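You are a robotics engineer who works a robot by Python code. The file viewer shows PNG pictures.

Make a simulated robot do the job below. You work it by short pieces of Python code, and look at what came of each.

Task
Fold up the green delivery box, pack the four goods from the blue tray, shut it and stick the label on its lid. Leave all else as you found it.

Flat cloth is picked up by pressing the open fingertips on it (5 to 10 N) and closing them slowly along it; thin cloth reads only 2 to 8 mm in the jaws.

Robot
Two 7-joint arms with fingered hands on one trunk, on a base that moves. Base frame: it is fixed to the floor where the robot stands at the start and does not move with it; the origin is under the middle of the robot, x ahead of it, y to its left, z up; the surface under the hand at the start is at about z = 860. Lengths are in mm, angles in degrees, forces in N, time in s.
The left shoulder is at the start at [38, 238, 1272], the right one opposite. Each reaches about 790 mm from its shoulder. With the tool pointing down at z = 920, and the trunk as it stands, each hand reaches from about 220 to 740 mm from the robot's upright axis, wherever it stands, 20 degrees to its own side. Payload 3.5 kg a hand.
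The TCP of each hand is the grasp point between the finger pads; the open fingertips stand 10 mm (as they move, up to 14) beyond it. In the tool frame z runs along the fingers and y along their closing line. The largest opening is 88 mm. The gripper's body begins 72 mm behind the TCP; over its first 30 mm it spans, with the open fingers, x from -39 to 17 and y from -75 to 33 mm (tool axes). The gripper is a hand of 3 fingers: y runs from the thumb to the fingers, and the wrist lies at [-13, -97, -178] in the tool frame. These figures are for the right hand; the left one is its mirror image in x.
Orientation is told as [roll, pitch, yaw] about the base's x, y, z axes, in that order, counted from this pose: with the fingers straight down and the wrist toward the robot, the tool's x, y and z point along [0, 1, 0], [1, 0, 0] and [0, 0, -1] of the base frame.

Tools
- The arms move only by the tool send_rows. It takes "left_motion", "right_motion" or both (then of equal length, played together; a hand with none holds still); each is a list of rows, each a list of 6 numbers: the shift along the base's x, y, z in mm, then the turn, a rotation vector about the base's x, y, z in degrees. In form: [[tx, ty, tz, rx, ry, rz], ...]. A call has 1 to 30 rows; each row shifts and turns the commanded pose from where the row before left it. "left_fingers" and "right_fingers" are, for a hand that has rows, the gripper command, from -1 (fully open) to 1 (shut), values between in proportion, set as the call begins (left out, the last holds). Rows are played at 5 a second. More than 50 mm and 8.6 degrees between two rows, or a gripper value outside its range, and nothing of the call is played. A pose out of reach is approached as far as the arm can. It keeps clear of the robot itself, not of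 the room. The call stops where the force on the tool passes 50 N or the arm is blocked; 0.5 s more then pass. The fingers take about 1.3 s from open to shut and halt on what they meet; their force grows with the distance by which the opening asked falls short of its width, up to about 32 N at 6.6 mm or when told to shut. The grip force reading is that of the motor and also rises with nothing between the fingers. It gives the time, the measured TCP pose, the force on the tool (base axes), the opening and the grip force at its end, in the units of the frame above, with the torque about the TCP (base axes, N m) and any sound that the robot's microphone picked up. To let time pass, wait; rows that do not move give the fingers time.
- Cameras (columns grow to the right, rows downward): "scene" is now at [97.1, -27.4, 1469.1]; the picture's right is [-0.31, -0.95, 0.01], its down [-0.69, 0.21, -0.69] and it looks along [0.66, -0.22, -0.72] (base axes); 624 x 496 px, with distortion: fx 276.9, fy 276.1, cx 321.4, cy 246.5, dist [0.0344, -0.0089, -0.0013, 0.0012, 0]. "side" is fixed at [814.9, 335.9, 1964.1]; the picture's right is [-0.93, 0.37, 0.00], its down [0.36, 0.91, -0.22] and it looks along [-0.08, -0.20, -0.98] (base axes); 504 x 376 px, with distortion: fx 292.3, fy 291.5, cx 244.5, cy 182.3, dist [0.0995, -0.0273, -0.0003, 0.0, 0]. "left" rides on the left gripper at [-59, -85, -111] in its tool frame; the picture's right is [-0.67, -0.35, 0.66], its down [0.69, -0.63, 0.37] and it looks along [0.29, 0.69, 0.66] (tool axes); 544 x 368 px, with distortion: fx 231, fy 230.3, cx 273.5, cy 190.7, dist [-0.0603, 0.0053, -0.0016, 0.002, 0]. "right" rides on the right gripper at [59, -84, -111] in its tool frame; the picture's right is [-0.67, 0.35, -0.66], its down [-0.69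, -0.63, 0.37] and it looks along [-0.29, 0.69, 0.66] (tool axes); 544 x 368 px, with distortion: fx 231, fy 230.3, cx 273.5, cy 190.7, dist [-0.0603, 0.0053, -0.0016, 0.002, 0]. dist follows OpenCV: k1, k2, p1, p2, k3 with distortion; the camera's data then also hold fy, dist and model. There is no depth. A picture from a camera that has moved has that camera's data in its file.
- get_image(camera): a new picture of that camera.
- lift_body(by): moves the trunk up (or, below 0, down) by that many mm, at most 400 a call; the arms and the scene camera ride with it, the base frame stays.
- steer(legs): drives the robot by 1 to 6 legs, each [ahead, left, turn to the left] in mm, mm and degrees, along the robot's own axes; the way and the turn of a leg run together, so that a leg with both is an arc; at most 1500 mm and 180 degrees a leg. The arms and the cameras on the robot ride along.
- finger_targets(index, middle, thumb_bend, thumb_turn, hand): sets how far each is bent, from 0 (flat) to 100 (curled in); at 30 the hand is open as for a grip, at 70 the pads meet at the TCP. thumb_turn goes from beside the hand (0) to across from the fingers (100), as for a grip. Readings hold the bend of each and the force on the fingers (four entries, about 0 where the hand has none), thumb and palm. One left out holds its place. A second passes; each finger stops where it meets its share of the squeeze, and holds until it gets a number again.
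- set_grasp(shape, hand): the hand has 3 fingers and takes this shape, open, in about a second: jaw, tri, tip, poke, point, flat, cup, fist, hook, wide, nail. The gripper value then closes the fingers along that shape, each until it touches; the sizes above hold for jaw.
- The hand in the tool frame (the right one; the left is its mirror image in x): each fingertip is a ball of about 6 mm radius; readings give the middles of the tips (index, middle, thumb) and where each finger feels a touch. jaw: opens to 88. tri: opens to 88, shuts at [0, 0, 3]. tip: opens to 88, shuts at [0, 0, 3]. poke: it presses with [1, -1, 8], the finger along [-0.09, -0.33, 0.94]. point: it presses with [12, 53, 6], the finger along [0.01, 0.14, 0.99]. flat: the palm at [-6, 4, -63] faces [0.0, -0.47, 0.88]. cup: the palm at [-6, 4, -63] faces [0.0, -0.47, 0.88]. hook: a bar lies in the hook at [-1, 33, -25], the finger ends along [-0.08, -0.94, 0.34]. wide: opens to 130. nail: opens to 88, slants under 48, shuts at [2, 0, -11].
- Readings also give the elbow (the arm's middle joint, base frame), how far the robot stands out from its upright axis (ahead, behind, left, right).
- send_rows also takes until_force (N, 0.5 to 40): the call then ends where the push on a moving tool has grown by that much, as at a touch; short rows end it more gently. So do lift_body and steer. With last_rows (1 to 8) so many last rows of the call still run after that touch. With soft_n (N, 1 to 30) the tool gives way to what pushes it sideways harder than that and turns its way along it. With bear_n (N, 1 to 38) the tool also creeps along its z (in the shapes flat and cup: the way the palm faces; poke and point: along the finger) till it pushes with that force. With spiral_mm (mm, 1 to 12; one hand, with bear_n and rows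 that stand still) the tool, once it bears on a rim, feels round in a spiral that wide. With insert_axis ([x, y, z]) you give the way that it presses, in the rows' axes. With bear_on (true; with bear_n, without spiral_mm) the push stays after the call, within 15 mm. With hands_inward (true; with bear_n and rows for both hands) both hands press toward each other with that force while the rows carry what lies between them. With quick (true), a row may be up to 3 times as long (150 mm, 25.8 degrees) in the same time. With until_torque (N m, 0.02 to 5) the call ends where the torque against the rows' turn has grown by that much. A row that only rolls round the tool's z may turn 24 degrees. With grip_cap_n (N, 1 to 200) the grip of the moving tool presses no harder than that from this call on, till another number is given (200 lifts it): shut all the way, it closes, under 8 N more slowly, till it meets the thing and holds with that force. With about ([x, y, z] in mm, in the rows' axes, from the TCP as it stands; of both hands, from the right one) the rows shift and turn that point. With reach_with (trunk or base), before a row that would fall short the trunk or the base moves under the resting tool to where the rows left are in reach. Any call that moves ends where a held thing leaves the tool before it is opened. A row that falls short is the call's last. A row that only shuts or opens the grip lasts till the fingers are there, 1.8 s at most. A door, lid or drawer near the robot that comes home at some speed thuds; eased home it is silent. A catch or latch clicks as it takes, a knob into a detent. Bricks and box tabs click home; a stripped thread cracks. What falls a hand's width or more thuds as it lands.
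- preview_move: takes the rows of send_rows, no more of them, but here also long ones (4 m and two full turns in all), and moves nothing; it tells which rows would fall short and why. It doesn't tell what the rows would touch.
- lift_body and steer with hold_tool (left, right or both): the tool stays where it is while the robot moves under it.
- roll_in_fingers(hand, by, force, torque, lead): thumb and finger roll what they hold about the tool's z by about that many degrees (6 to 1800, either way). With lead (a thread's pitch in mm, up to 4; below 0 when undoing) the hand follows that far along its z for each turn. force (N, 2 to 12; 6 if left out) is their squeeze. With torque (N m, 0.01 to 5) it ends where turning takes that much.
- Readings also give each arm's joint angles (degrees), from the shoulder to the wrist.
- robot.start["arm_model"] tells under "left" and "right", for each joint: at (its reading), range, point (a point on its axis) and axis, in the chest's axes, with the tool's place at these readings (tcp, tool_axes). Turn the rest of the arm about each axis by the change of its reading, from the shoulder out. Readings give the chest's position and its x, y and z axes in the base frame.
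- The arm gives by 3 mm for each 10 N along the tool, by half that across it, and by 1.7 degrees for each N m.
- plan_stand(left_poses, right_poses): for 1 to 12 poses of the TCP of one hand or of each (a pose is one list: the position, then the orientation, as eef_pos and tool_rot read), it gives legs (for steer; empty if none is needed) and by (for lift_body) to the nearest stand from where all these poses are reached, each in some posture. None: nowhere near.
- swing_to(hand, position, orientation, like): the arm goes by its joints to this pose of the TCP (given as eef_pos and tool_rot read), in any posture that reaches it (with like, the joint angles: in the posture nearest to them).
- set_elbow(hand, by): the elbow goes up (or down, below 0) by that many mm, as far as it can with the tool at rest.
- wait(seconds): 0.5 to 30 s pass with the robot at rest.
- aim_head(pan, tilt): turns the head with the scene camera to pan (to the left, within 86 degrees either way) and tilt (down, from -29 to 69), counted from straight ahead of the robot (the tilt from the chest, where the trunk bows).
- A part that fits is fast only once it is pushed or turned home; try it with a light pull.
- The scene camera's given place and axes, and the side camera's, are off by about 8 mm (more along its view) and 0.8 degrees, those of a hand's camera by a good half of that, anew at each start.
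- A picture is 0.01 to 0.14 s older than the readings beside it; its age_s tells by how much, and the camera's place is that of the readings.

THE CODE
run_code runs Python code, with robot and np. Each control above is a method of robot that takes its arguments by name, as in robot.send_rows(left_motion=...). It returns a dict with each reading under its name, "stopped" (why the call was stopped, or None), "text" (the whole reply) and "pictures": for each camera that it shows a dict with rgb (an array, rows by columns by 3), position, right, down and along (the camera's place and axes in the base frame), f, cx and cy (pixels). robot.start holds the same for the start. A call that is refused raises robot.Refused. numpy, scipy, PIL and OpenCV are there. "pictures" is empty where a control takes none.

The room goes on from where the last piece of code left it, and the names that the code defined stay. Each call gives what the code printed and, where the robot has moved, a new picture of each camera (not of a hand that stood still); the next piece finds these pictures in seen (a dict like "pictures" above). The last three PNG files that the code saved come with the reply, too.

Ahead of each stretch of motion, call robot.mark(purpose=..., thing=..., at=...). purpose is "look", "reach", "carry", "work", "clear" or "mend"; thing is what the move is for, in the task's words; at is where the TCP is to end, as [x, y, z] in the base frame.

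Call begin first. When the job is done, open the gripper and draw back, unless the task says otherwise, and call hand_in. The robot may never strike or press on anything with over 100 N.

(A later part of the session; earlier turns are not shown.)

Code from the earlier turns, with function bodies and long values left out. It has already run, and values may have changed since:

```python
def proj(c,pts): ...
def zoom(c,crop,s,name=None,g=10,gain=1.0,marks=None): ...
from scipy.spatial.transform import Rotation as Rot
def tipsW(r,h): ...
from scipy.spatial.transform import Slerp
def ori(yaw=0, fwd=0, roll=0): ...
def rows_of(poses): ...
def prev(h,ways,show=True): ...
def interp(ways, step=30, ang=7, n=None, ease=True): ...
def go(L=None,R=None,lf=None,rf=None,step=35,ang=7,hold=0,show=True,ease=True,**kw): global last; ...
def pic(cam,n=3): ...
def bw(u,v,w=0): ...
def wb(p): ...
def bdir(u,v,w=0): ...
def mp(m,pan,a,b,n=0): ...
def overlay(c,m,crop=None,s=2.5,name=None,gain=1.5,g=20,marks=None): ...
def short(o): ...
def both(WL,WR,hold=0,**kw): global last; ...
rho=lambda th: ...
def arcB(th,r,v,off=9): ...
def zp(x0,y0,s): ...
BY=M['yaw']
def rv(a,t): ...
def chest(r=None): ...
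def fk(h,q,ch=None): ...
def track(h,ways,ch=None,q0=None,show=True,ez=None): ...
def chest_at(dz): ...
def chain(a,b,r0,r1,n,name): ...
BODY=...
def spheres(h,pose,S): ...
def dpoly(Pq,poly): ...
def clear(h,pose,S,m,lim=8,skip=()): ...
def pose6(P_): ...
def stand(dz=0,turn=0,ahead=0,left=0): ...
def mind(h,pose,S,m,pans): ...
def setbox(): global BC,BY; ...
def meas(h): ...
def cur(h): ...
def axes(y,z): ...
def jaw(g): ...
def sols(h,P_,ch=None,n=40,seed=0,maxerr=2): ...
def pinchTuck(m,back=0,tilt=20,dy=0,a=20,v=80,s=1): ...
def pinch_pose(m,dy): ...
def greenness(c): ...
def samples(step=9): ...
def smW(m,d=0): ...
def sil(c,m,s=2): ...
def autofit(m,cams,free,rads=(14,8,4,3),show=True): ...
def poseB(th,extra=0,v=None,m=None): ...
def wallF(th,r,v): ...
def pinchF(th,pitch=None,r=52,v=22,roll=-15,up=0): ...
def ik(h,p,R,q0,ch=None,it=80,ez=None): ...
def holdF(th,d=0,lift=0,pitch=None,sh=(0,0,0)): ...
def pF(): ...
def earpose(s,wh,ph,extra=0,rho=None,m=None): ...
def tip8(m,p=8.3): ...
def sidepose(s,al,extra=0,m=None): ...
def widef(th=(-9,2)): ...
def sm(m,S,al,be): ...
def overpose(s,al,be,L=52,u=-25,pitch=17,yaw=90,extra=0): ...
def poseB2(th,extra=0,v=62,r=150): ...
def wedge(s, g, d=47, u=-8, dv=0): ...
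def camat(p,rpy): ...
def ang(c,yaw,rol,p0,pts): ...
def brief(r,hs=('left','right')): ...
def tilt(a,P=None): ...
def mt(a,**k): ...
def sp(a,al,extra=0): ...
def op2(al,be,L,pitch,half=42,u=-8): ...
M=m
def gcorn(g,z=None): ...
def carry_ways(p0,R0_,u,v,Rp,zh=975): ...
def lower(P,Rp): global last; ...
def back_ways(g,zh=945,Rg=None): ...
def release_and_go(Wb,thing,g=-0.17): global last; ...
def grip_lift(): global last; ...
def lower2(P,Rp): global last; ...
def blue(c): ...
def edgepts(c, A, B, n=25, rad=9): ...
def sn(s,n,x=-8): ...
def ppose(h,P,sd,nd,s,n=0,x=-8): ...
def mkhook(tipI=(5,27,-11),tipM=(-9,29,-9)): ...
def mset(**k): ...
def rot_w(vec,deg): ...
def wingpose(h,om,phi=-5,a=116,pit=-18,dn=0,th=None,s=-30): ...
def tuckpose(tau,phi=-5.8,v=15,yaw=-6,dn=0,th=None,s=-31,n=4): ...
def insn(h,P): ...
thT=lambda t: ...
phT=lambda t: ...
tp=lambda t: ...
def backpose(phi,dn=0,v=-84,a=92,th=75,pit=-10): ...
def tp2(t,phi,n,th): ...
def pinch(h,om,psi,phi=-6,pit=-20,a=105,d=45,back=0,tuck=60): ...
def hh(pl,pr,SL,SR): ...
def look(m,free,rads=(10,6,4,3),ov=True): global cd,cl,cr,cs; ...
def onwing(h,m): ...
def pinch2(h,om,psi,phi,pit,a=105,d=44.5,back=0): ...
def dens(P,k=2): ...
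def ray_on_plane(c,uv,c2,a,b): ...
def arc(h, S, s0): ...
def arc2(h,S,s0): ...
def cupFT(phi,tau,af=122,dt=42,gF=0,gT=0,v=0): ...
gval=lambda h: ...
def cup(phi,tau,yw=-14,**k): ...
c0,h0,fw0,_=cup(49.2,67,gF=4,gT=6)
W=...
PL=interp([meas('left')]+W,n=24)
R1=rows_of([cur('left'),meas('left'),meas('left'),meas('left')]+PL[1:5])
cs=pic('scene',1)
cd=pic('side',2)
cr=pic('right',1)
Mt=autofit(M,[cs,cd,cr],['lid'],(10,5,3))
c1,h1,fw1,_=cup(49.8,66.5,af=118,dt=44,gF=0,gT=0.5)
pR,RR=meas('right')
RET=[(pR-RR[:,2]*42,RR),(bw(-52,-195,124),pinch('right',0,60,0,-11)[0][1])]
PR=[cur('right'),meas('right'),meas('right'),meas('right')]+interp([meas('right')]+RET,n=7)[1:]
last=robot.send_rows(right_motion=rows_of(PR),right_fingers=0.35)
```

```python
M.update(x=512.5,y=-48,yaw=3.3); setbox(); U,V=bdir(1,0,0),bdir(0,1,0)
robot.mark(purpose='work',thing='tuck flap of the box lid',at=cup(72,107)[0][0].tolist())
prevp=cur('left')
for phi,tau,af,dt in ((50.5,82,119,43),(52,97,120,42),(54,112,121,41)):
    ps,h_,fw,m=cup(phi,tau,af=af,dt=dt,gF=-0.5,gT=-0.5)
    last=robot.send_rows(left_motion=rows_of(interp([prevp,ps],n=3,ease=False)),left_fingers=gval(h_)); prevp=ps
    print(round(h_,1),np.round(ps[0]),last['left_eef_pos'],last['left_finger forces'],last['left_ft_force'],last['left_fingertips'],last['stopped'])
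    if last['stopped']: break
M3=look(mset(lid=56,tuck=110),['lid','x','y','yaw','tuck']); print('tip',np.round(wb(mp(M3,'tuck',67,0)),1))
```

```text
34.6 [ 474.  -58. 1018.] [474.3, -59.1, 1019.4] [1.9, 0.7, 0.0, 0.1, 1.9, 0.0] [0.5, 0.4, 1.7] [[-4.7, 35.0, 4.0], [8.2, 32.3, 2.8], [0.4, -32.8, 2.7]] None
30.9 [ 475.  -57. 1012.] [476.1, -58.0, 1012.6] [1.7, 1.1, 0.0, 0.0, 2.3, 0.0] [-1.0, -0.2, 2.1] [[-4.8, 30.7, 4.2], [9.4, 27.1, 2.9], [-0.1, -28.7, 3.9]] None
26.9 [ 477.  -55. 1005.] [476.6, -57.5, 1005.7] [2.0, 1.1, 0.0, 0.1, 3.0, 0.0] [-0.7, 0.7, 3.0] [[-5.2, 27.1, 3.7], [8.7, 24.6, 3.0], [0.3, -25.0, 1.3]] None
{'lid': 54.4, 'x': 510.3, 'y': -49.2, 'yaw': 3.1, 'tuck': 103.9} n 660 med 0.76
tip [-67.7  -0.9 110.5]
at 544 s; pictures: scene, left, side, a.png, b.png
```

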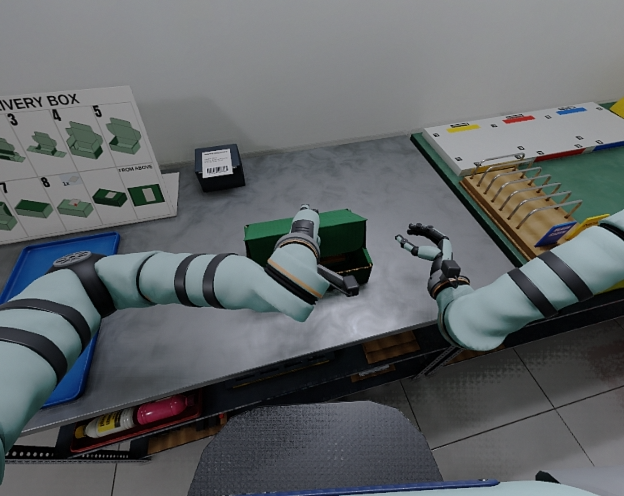

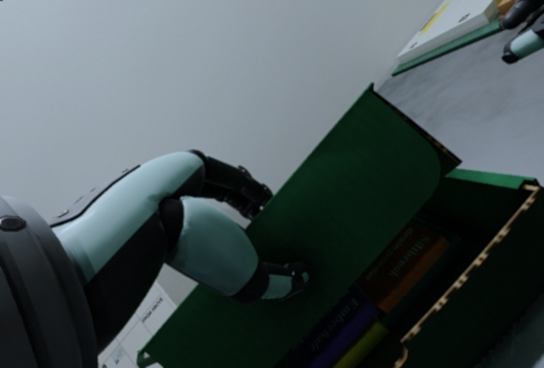

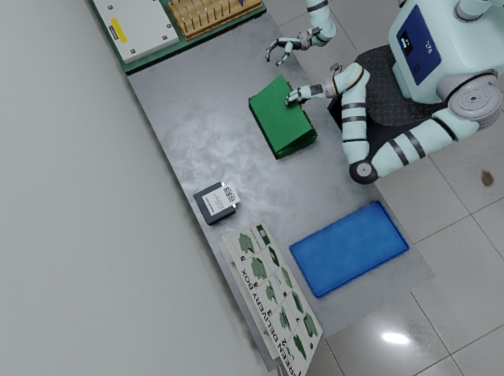

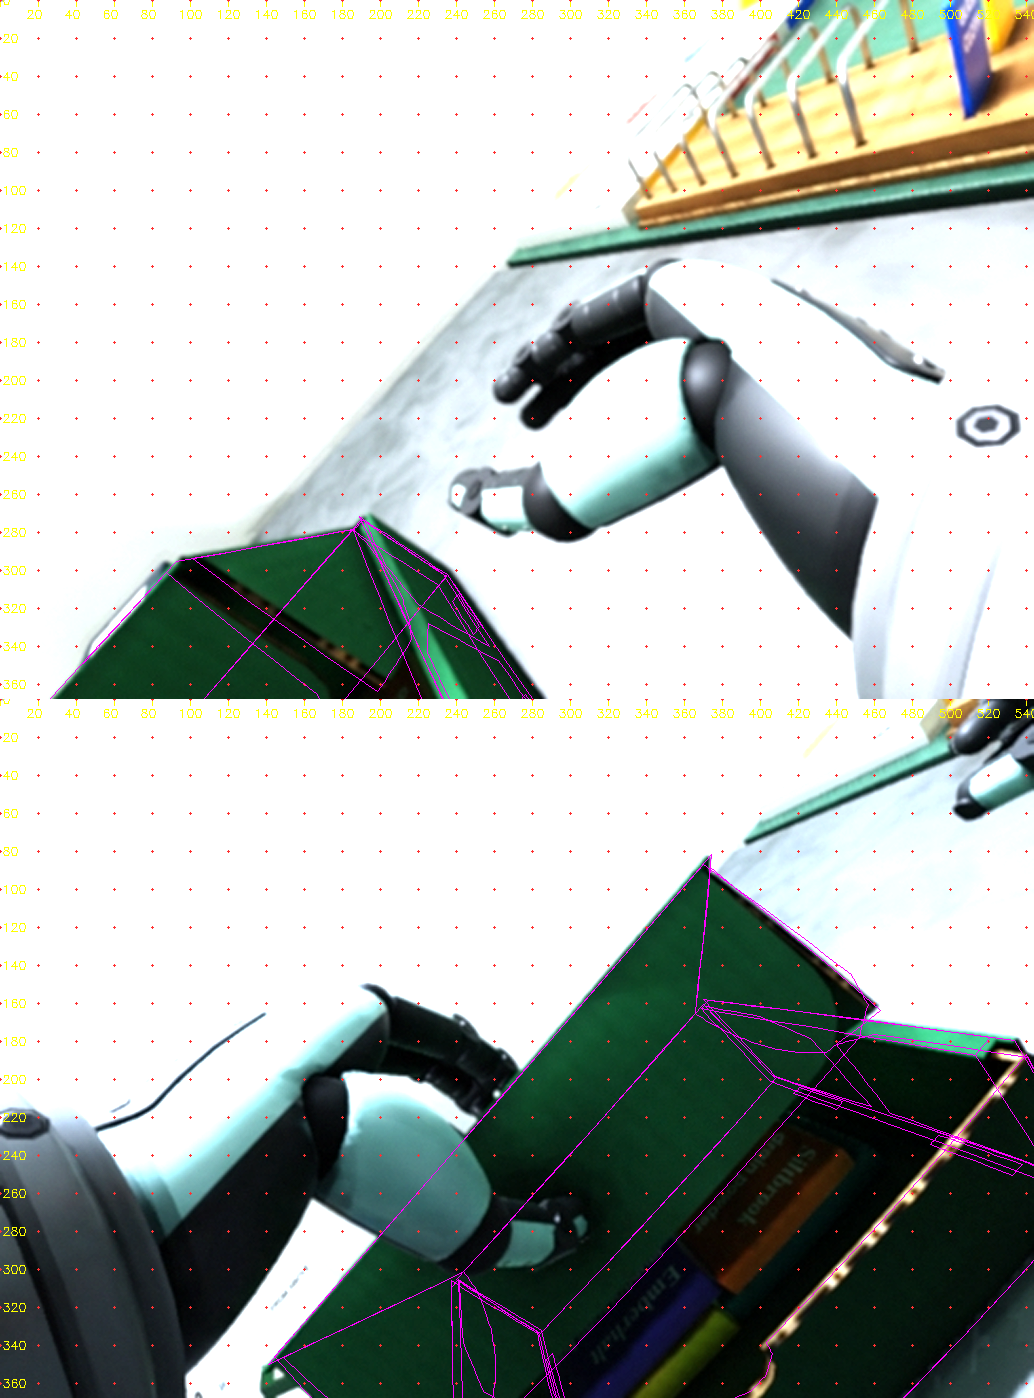

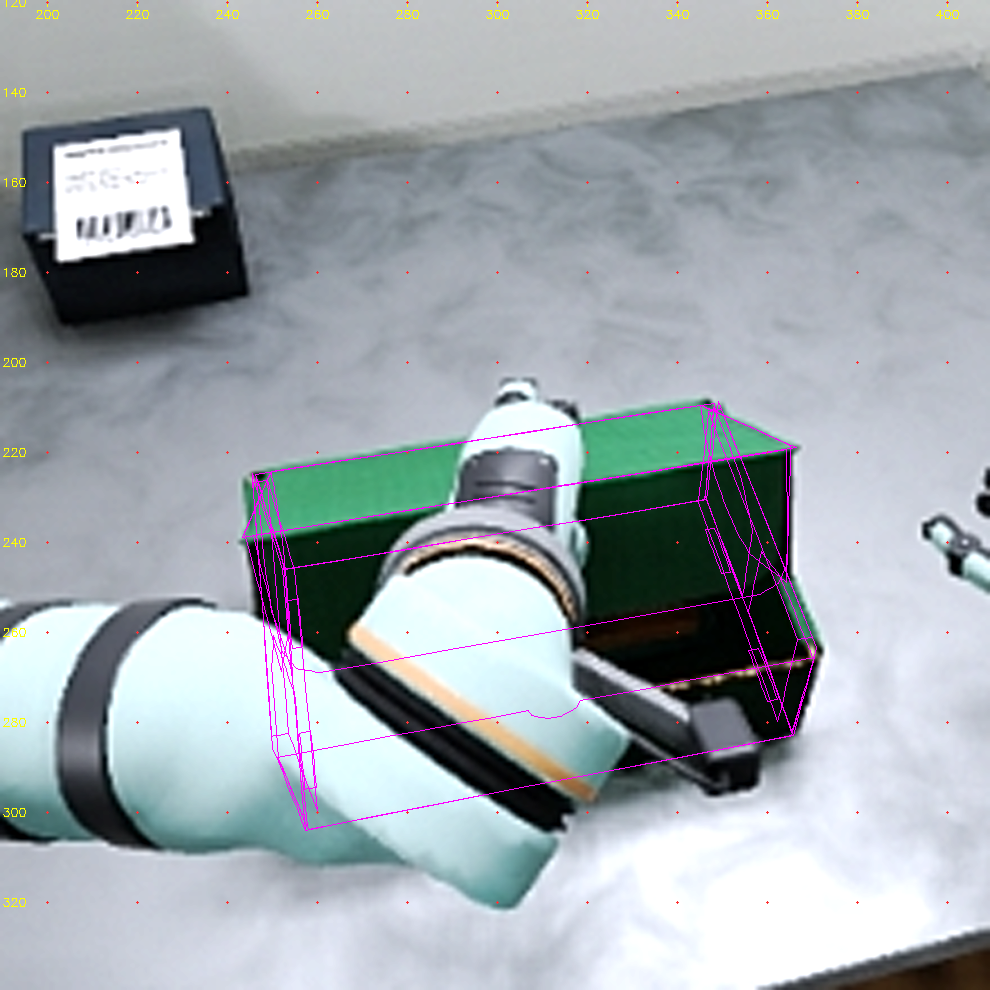

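```python
M.update(x=511.5,y=-48.6,yaw=3.2); setbox(); U,V=bdir(1,0,0),bdir(0,1,0)
H=mp(M,'lid',0,0)
def about(pose,P,deg):
    Q=rv(V,-np.radians(deg)); return (P+Q@(pose[0]-P),Q@pose[1])
c=cur('left'); Fp=np.array(tipsW(last,'left'))[:2].mean(0)
PL=[c]+[about(about(c,Fp,e),H,d) for d,e in ((2,1),(5,2),(8,2),(11,2),(14,2),(17,2),(19.5,1.5))]
for p in PL[-3:]:
    print(np.round(wb(p[0])),'thumb',np.round(wb(p[0]+p[1]@np.array(last['left_fingertips'][2])),1),clear('left',p,list(BODY)+jaw(26),M,8,skip=('lid','tuck')))
last=robot.send_rows(left_motion=rows_of(PL)+[[0.]*6]*2,until_force=7); brief(last,('left',))
M3=look(mset(lid=73,tuck=106),['lid','x','y','yaw']); print('tip',np.round(wb(mp(M3,'tuck',67,0)),1))
```

```text
[-47.  -7. 114.] thumb [-63.5  -1.7  96.1] {}
[-49.  -7. 107.] thumb [-64.2  -1.7  88.5] {}
[-50.  -7. 102.] thumb [-64.8  -1.7  82.4] {'thumb-F': 7}
t 546.0 stopped: None
left pos [459.7, -57.0, 962.5] rot [7.6, -48.2, -15.6] F [-2.9, -1.0, 2.1] T [-0.03, 0.05, 0.03] w 41.8 gf 0.9 jaw
   bend [50.0, 52.0, 50.0, 100.0] ff [1.2, 0.9, 0.0, 0.0, 2.6, 0.0] tips [[-5.4, 27.8, 2.9], [9.0, 25.2, 2.6], [0.6, -26.7, 2.3]] 
   tipsW [[478.8, -67.5, 980.8], [479.4, -52.9, 980.4], [444.4, -51.8, 941.1]] elbow [365.7, 254.4, 1042.6] q [58.7, 24.2, -88.7, 119.6, 15.9, -133.6, 138.1]
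  > left_mean force: [-1.9, -0.85, 2.13]
  > left_touch: [[-6.1, 23.8, 5.1], [8.1, 20.4, 4.8], [0.1, -23.7, 5.7]]
  > right_mean force: [0.0, 0.02, 0.25]
{'lid': 73.9, 'x': 511.1, 'y': -49.7, 'yaw': 2.6} n 668 med 0.63
tip [-65.5  -0.4  59.1]
at 546 s; pictures: scene, left, side, a.png, b.png
```

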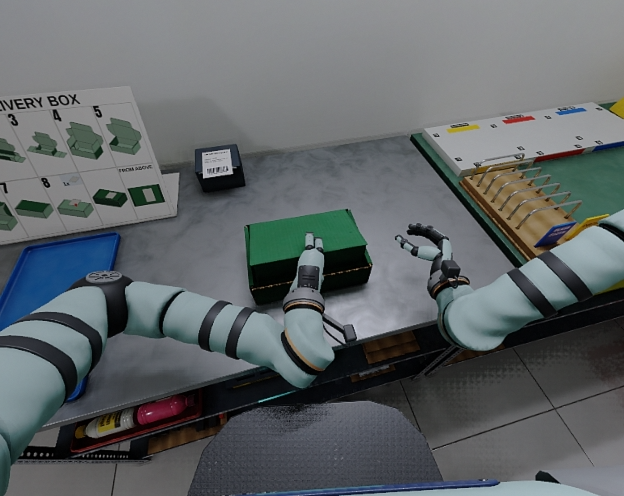

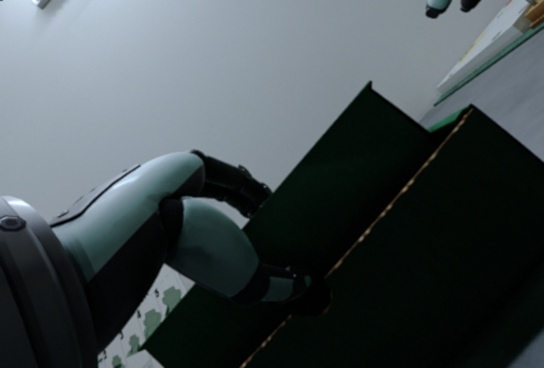

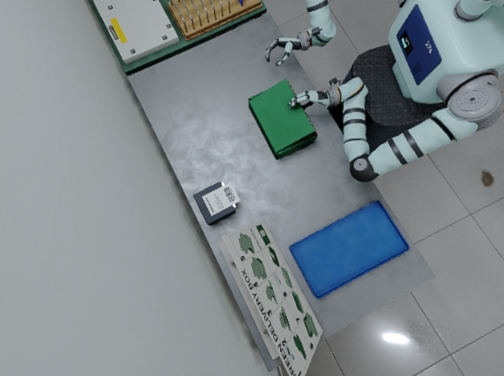

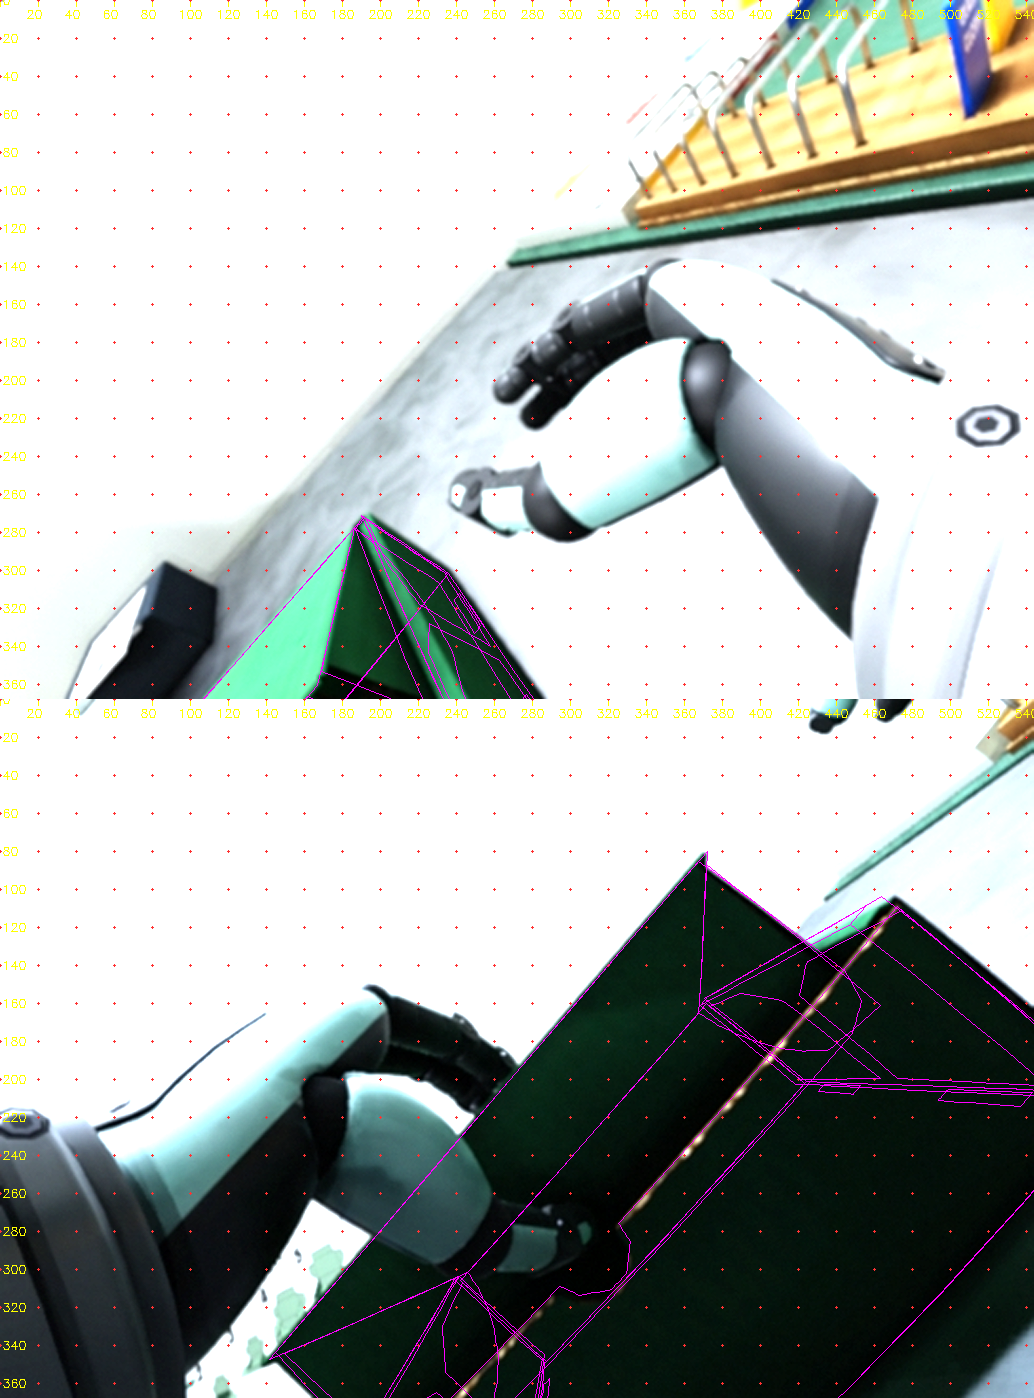

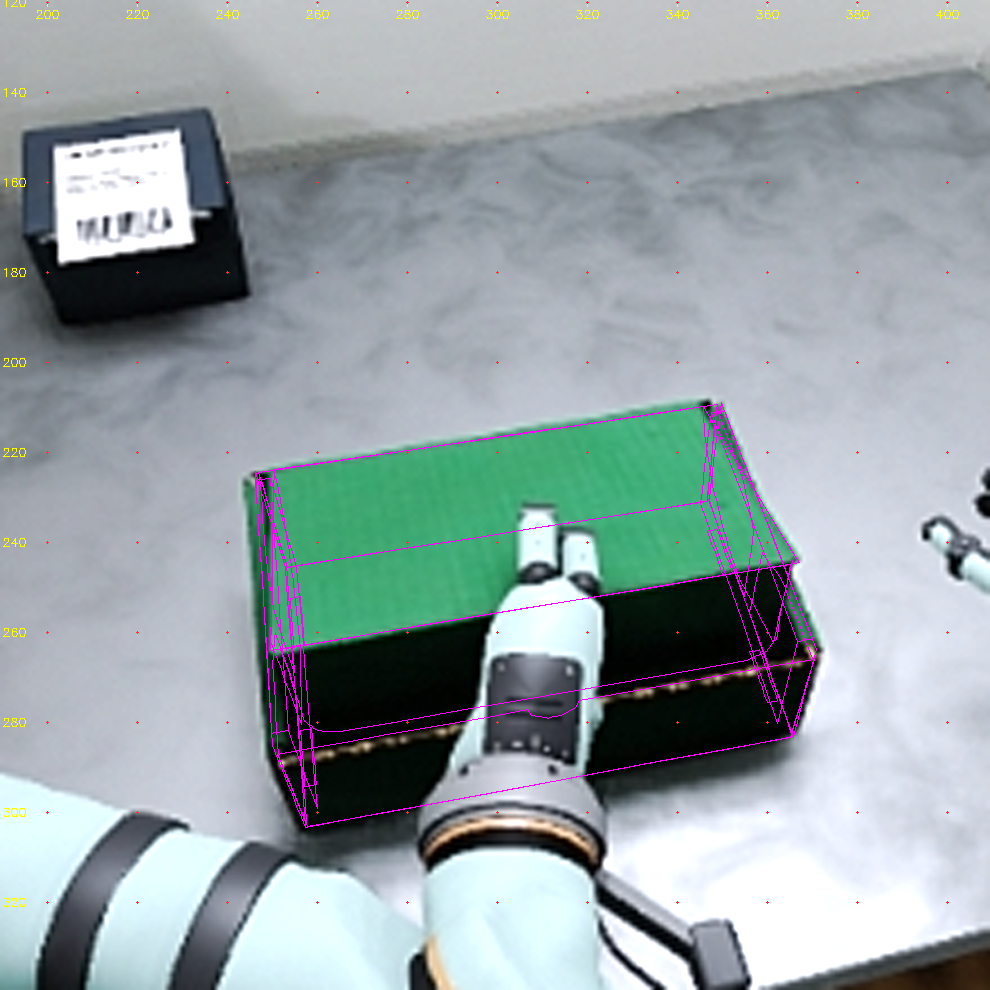

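```python
M.update(x=511.3,y=-49.2,yaw=2.9); setbox(); U,V=bdir(1,0,0),bdir(0,1,0); H=mp(M,'lid',0,0)
c=cur('left'); tipT=np.array(last['left_fingertips'])[:2].mean(0); F0=c[0]+c[1]@tipT
Rend=ori(BY-12,6); Rs=Slerp([0,1],Rot.from_matrix([c[1],Rend]))
PL=[c]
for dphi,t in ((0.4,.13),(1,.27),(2.5,.42),(4.5,.57),(7,.7),(10,.82),(13,.92),(15.5,1),(17.5,1),(19,1),(20.5,1),(22,1)):
    R=Rs(t).as_matrix(); F=H+rv(V,-np.radians(dphi))@(F0-H)+U*4*t; PL.append((F-R@tipT,R))
for p in PL: print(np.round(wb(p[0]+p[1]@tipT),1),'thumb',np.round(wb(p[0]+p[1]@np.array(last['left_fingertips'][2])),1),clear('left',p,list(BODY)+jaw(26),M,6,skip=('lid','tuck')))
robot.mark(purpose='work',thing='box lid',at=PL[-3][0].tolist())
last=robot.send_rows(left_motion=rows_of(PL),until_force=9); brief(last,('left',))
M3=look(mset(lid=92,tuck=90),['lid','x','y','yaw'])
```

```text
[-31.9  -9.3 120.5] thumb [-66.1   0.9  81. ] {'thumb-F': 6}
[-31.7  -9.3 119.7] thumb [-69.6   1.1  83.7] {}
[-31.6  -9.3 118.5] thumb [-73.    1.2  86.8] {}
[-32.   -9.3 115.4] thumb [-76.8   1.2  88.7] {}
[-32.6  -9.3 111.4] thumb [-80.1   1.1  89.9] {}
[-33.4  -9.3 106.2] thumb [-82.8   1.   89.5] {}
[-34.2  -9.3 100. ] thumb [-85.    0.9  87.8] {}
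[-34.7  -9.3  93.7] thumb [-86.3   0.7  85.4] {}
[-34.9  -9.3  88.4] thumb [-87.    0.5  83.3] {'thumb-F': 5}
[-35.2  -9.3  84.2] thumb [-87.2   0.5  79.1] {'thumb-F': 4}
[-35.3  -9.3  81. ] thumb [-87.3   0.5  75.9] {'thumb-F': 2}
[-35.3  -9.3  77.8] thumb [-87.4   0.5  72.7] {'thumb-F': -1}
[-35.2  -9.3  74.6] thumb [-87.3   0.5  69.5] {'thumb-F': -4}
t 548.0 stopped: stopped in row 8 (left hand): the held thing left the tool; the commanded pose is now the measured one
left pos [452.2, -56.9, 955.1] rot [1.0, -13.8, -9.8] F [0.0, -0.2, -0.2] T [-0.02, 0.02, -0.02] w 41.3 gf 0.1 jaw
   bend [51.0, 50.0, 52.0, 100.0] ff [0.0, 0.0, 0.1, 0.1, 0.0, 0.0] tips [[-6.6, 26.4, 3.4], [8.8, 27.9, 2.5], [0.6, -26.7, 2.3]] 
   tipsW [[477.2, -67.9, 958.0], [481.0, -52.9, 959.5], [427.3, -51.9, 946.5]] elbow [364.3, 251.9, 1030.4] q [55.0, 22.3, -63.7, 121.8, 55.1, -134.2, 127.4]
{'lid': 85.0, 'x': 511.6, 'y': -49.5, 'yaw': 3.1} n 677 med 0.65
at 548 s; pictures: scene, left, side, a.png, b.png
```

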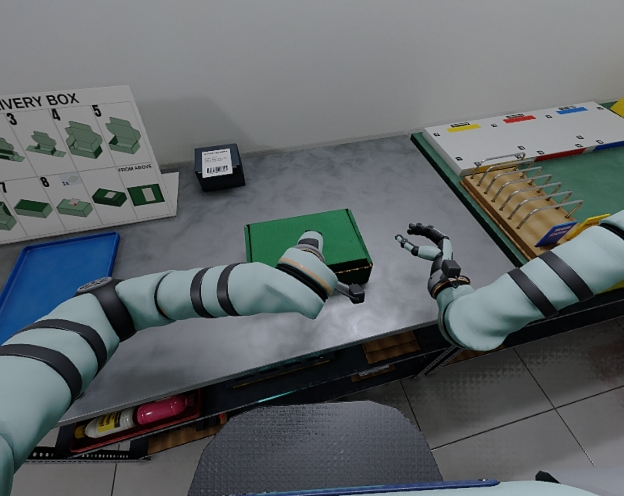

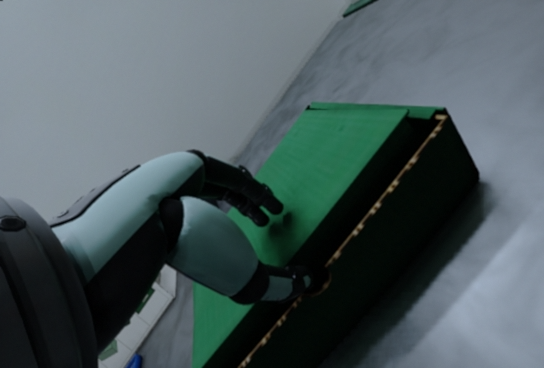

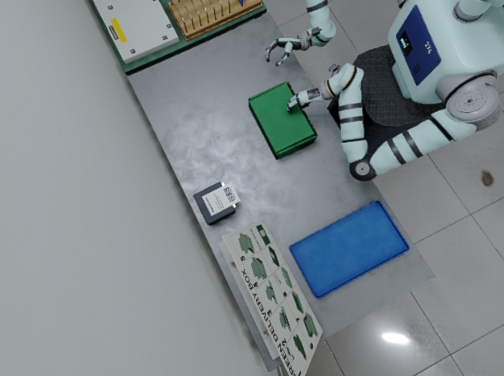

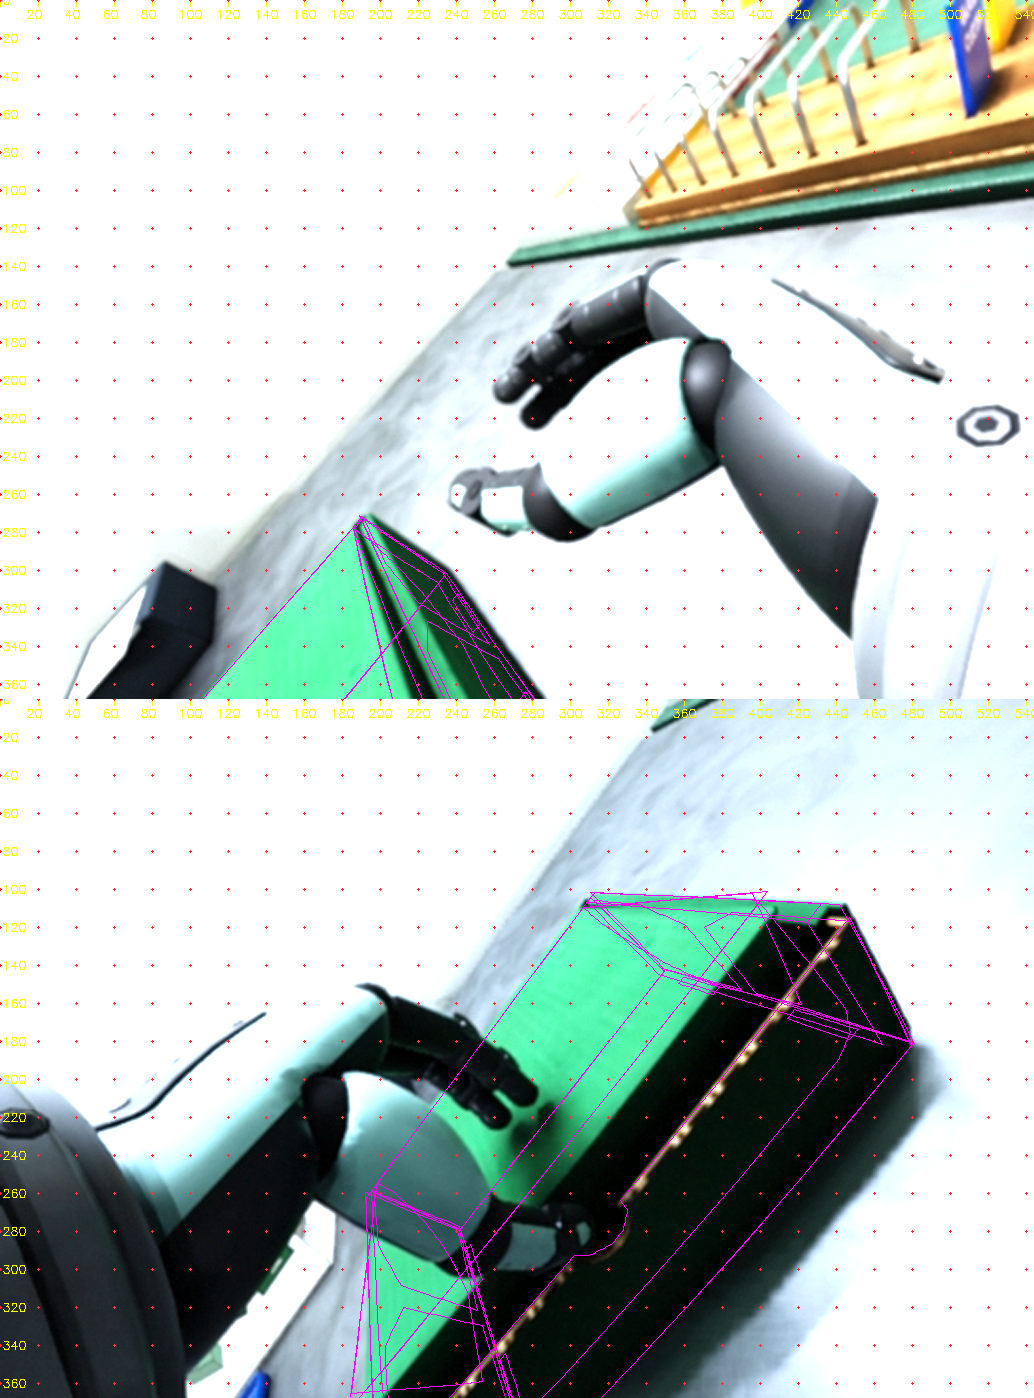

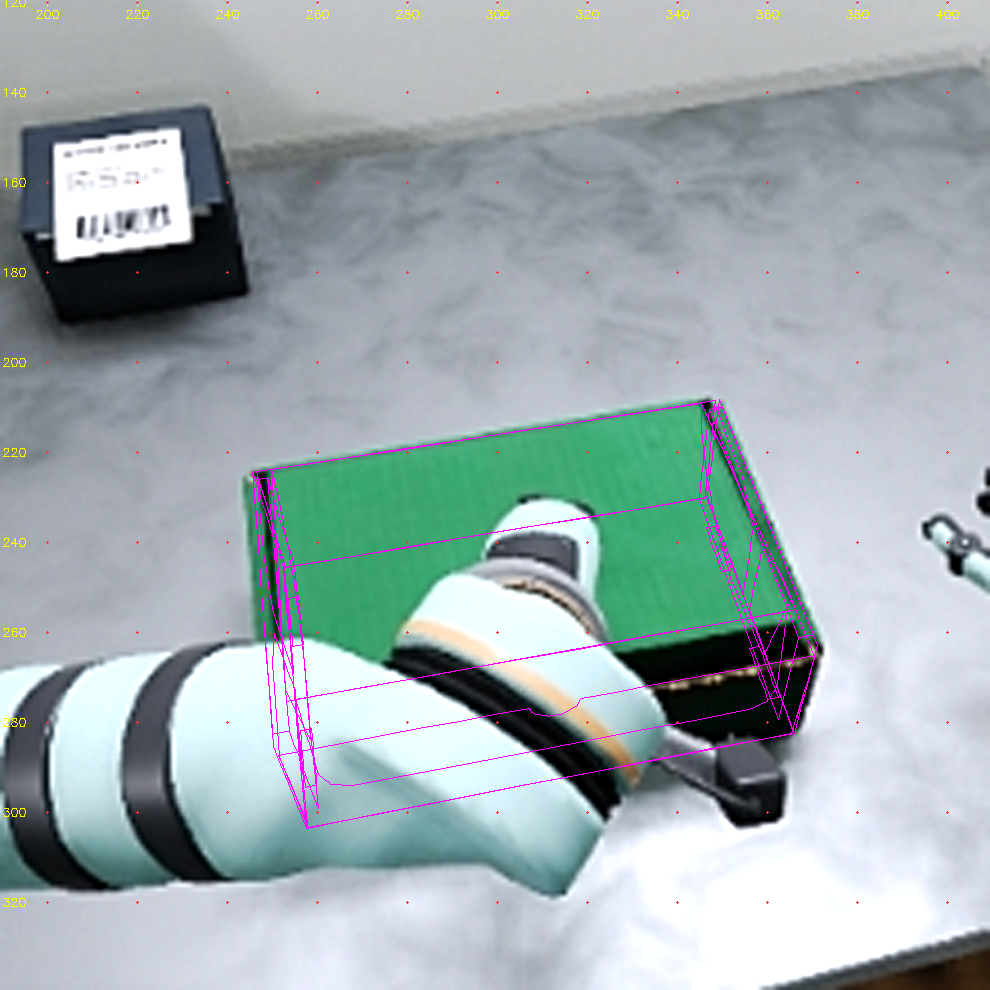

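```python
c=meas('left'); tipT=np.array(last['left_fingertips'])[:2].mean(0); F0=c[0]+c[1]@tipT
Rend=ori(BY-12,-2); Rs=Slerp([0,1],Rot.from_matrix([c[1],Rend]))
PL=[c]
for w,t in ((96,.35),(92,.7),(88,1),(85,1),(82,1),(79,1),(76,1)):
    R=Rs(t).as_matrix(); F=bw(wb(F0)[0]-2.5*t,wb(F0)[1],w); PL.append((F-R@tipT,R))
print([np.round(wb(p[0]+p[1]@np.array(last['left_fingertips'][2]))).tolist() for p in PL])
last=robot.send_rows(left_motion=rows_of(PL),until_force=9); brief(last,('left',))
M3=look(mset(lid=92,tuck=90),['lid','x','y','yaw'])
```

```text
[[-84.0, 2.0, 87.0], [-86.0, 1.0, 89.0], [-87.0, 1.0, 90.0], [-88.0, 1.0, 91.0], [-88.0, 1.0, 88.0], [-88.0, 1.0, 85.0], [-88.0, 1.0, 82.0], [-88.0, 1.0, 79.0]]
t 550.2 stopped: stopped in row 7 (left hand): the force on the tool changed by as much as was asked; the commanded pose now lies on the row's line, as far along as the tool got
left pos [449.6, -58.1, 946.8] rot [-0.4, 1.7, -9.1] F [-1.5, -0.9, 2.1] T [-0.02, -0.05, -0.02] w 40.7 gf 0.0 jaw
   bend [52.0, 52.0, 51.0, 100.0] ff [0.0, 2.6, 0.1, 0.0, 0.1, 0.0] tips [[-5.0, 25.9, 2.6], [8.9, 25.9, 4.1], [0.6, -26.7, 2.3]] 
   tipsW [[474.3, -67.1, 943.5], [476.4, -53.4, 941.9], [423.3, -53.3, 945.3]] elbow [365.1, 243.3, 1031.8] q [55.1, 20.7, -55.5, 115.6, 72.3, -134.9, 124.7]
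  > left_touch: [-, [9.7, 25.2, 10.6], -]
{'lid': 84.7, 'x': 511.9, 'y': -49.7, 'yaw': 3.1} n 703 med 0.85
at 550 s; pictures: scene, left, side, a.png, b.png
```

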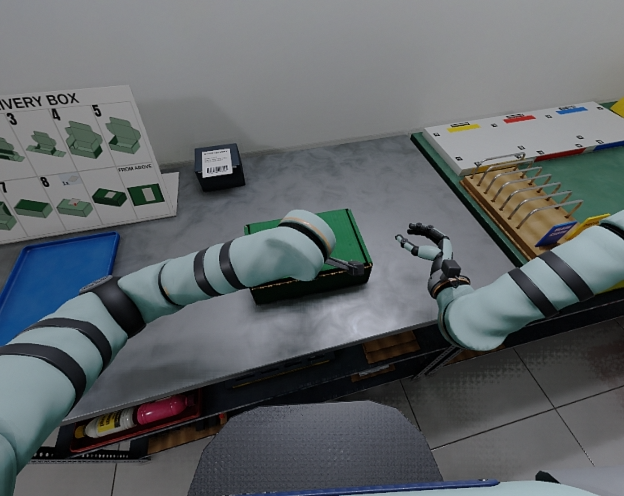

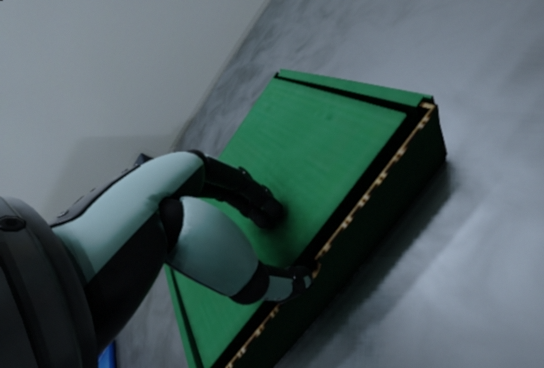

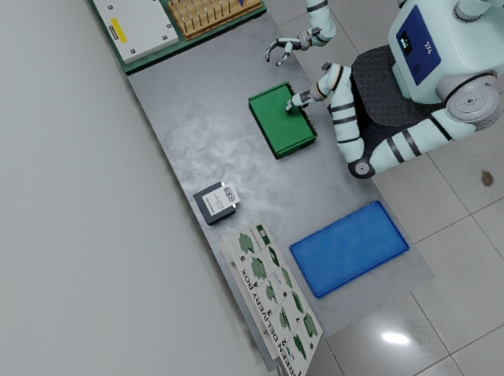

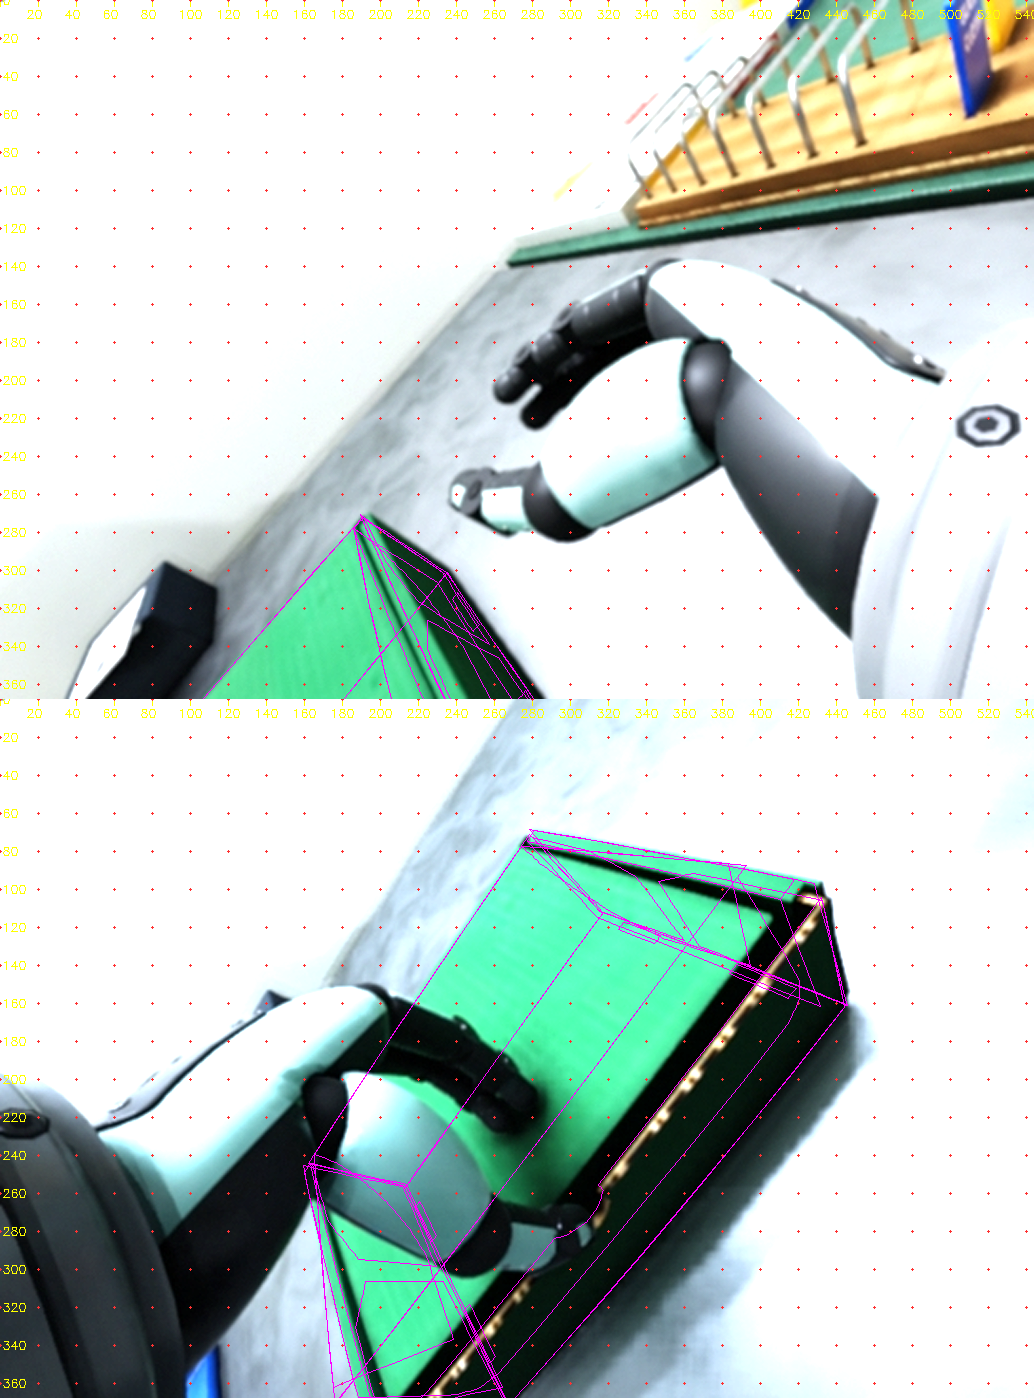

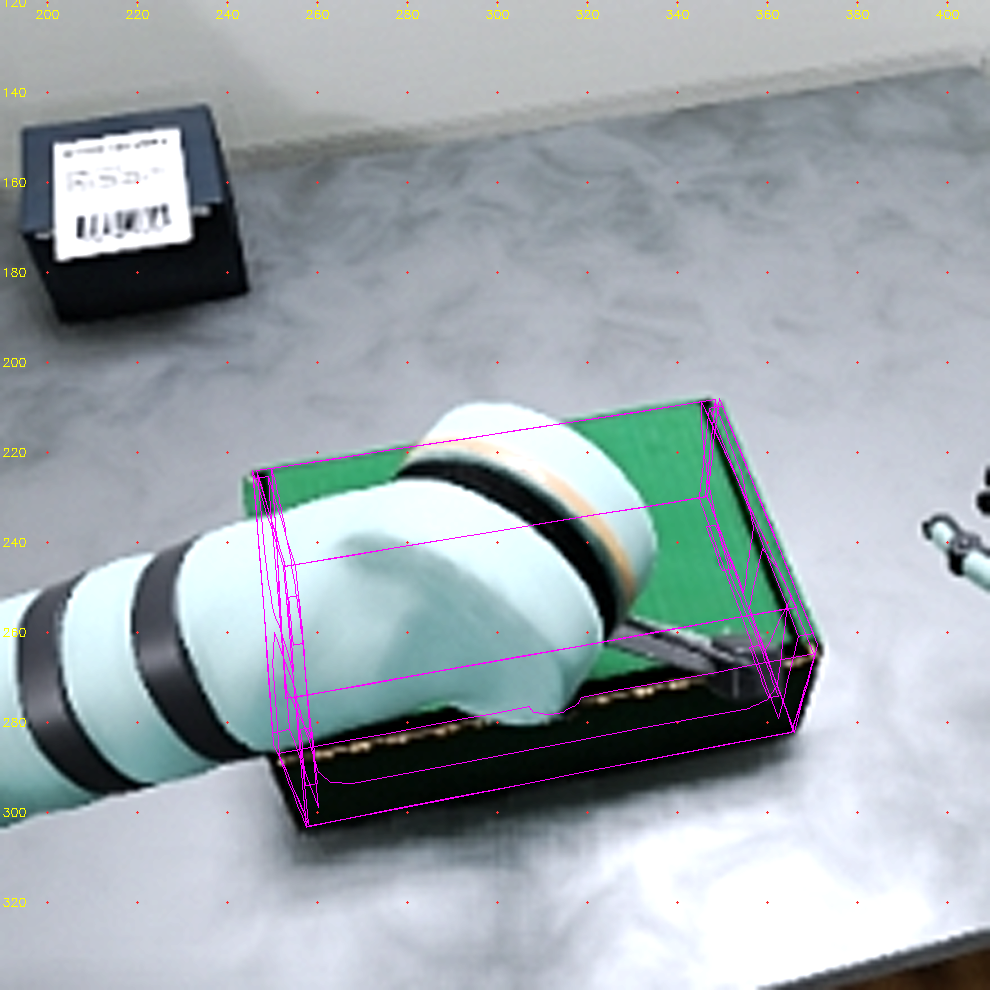

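```python
M.update(x=511.7,y=-49.5,yaw=3.1,lid=93,tuck=87); setbox(); U,V=bdir(1,0,0),bdir(0,1,0)
LH=5.8; LD=np.array([np.cos(np.radians(LH)),np.sin(np.radians(LH)),0]); L0=np.array([778.3,148.5,936.])
Rl=ori(-6,58); Pg=L0+LD*11; gl=(Pg-Rl@np.array([0,-1,3.]),Rl); pre=(gl[0]-Rl[:,2]*48,Rl)
c=meas('left')
W=[(c[0]+[3,4,28],ori(-9,2)),(np.array([560,70,1010.]),ori(-9,28)),(np.array([680,150,1000.]),ori(-7,52)),pre]
PL=interp([c]+W,36,7); JJ=list(BODY)+jaw(20)
o=track('left',PL+[gl],show=False)
for p,x in zip(PL+[gl],o): print(np.round(p[0]),np.round(x[0]),'elb',np.round(x[3][3]),'j5',np.round(x[3][4]),'wr',np.round(x[3][5]),np.round(x[3][6]),clear('left',p,JJ,M,22))
print(short(prev('left',PL[1:]+[gl],False)))
```

```text
[450. -58. 947.] [  55.   21.  -55.  115.   72. -134.  124.] elb [ 364.  241. 1032.] j5 [ 379.  149. 1053.] wr [ 361.  -30. 1127.] [ 393.  -35. 1082.] {'thumb-F': 6, 'thumb-lid': 7, 'middle-lid': -2, 'index-lid': -2, 'thumb-tuck': 7, 'index-tuck': 21}
[452. -54. 973.] [  57.   21.  -54.  118.   75. -140.  128.] elb [ 370.  240. 1041.] j5 [ 381.  149. 1067.] wr [ 353.  -26. 1148.] [ 387.  -31. 1105.] {}
[469. -36. 980.] [  56.   25.  -54.  121.   69. -136.  123.] elb [ 369.  262. 1043.] j5 [ 382.  171. 1068.] wr [ 357.   -5. 1147.] [ 394.  -11. 1107.] {}
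[487. -15. 986.] [  55.   30.  -53.  123.   63. -129.  118.] elb [ 367.  288. 1048.] j5 [ 383.  197. 1071.] wr [ 363.   18. 1144.] [ 403.   11. 1106.] {}
[506.   7. 992.] [  54.   35.  -53.  125.   56. -122.  113.] elb [ 363.  316. 1055.] j5 [ 383.  224. 1075.] wr [ 370.   42. 1139.] [ 413.   35. 1105.] {}
[526.  30. 999.] [  53.   41.  -53.  126.   48. -113.  109.] elb [ 357.  345. 1065.] j5 [ 382.  253. 1080.] wr [ 378.   67. 1134.] [ 424.   59. 1103.] {}
[ 547.   54. 1006.] [  52.   47.  -53.  127.   40. -104.  106.] elb [ 349.  373. 1077.] j5 [ 379.  282. 1085.] wr [ 388.   92. 1127.] [ 436.   85. 1101.] {}
[ 570.   77. 1009.] [ 50.  52. -54. 126.  31. -94. 104.] elb [ 338.  395. 1086.] j5 [ 377.  307. 1088.] wr [ 401.  116. 1115.] [ 451.  108. 1093.] {}
[ 598.   95. 1007.] [ 49.  54. -55. 122.  21. -84. 104.] elb [ 330.  407. 1089.] j5 [ 376.  323. 1083.] wr [ 419.  134. 1095.] [ 471.  126. 1079.] {}
[ 625.  113. 1005.] [ 48.  56. -56. 117.  10. -76. 106.] elb [ 324.  415. 1090.] j5 [ 378.  336. 1077.] wr [ 438.  152. 1076.] [ 492.  144. 1064.] {}
[ 651.  130. 1002.] [ 47.  56. -56. 111.  -0. -69. 109.] elb [ 320.  418. 1087.] j5 [ 380.  346. 1069.] wr [ 459.  168. 1056.] [ 513.  161. 1049.] {}
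[ 675.  147. 1000.] [ 46.  56. -56. 105. -11. -63. 114.] elb [ 317.  417. 1082.] j5 [ 384.  352. 1059.] wr [ 479.  184. 1037.] [ 534.  177. 1035.] {}
[700. 151. 989.] [ 46.  53. -57.  97. -19. -58. 118.] elb [ 323.  405. 1073.] j5 [ 394.  346. 1046.] wr [ 502.  187. 1016.] [ 557.  181. 1017.] {}
[724. 153. 976.] [ 47.  49. -57.  88. -27. -54. 123.] elb [ 330.  388. 1063.] j5 [ 405.  336. 1033.] wr [525. 188. 996.] [579. 182. 999.] {'cam-oL': 17, 'cam-sL': 17}
[747. 154. 964.] [ 48.  45. -57.  79. -36. -51. 129.] elb [ 338.  368. 1055.] j5 [ 416.  324. 1021.] wr [547. 188. 976.] [601. 182. 981.] {'cam-B': 12, 'cam-lid': 19, 'cam-eBL': 12, 'cam-oL': 10, 'cam-sL': 13, 'cam-iL': 21, 'cam-wL': 18}
[787. 150. 938.] [ 53.  37. -60.  60. -48. -45. 140.] elb [ 358.  324. 1052.] j5 [ 440.  295. 1011.] wr [587. 184. 951.] [642. 178. 955.] {}
every row is in reach
at 550 s; pictures: scene, side
```

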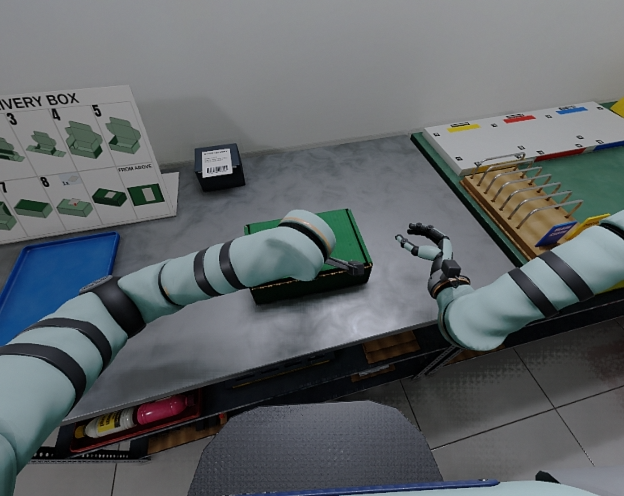

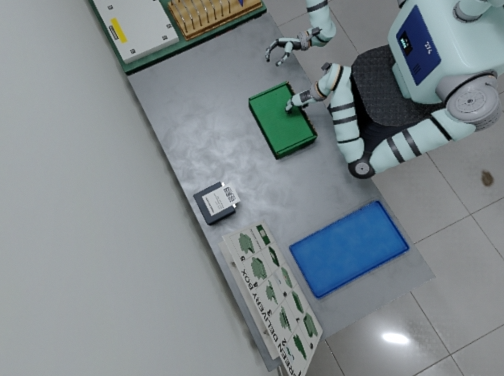

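```python
Rl=ori(-11,58); gl=(Pg-Rl@np.array([0,-1,3.]),Rl); pre=(gl[0]-Rl[:,2]*46,Rl)
W=[(c[0]+[3,4,28],ori(-9,2)),(np.array([560,72,1010.]),ori(-10,28)),(np.array([680,156,1002.]),ori(-11,52)),pre]
robot.mark(purpose='reach',thing='label',at=gl[0].tolist())
go(L=W,lf=0.35,step=40,ang=7.5)
cl=pic('left',4); cs=pic('scene',3); cd=pic('side',4)
LN=np.array([-LD[1],LD[0],0]); LC=np.array([L0+LD*a+LN*b for a,b in((0,-40),(0,40),(116,40),(116,-40))])
zoom(cl,(150,60,450,330),3.5,'a.png',20,1.2,proj(cl,LC)); overlay(cs,M,(180,130,400,320),4.5,'b.png',1.5)
```

```text
t 553.8 stopped: None
left pos [749.5, 159.1, 962.1] rot [-0.4, -57.7, -10.7] F [0.1, 0.4, 0.0] T [0.01, 0.01, 0.02] w 29.1 gf 0.0 jaw
   bend [57.0, 57.0, 57.0, 100.0] ff [0.0, 0.0, 0.0, 0.1, 0.0, 0.1] tips [[-4.8, 20.6, 2.8], [9.3, 18.9, 3.5], [0.5, -20.4, 1.5]] 
   tipsW [[761.7, 151.9, 978.0], [764.1, 165.8, 976.2], [740.1, 161.4, 944.1]] elbow [328.3, 379.3, 1050.7] q [45.7, 46.3, -53.6, 78.9, -43.6, -41.8, 129.7]
at 554 s; pictures: scene, left, side, a.png, b.png
```

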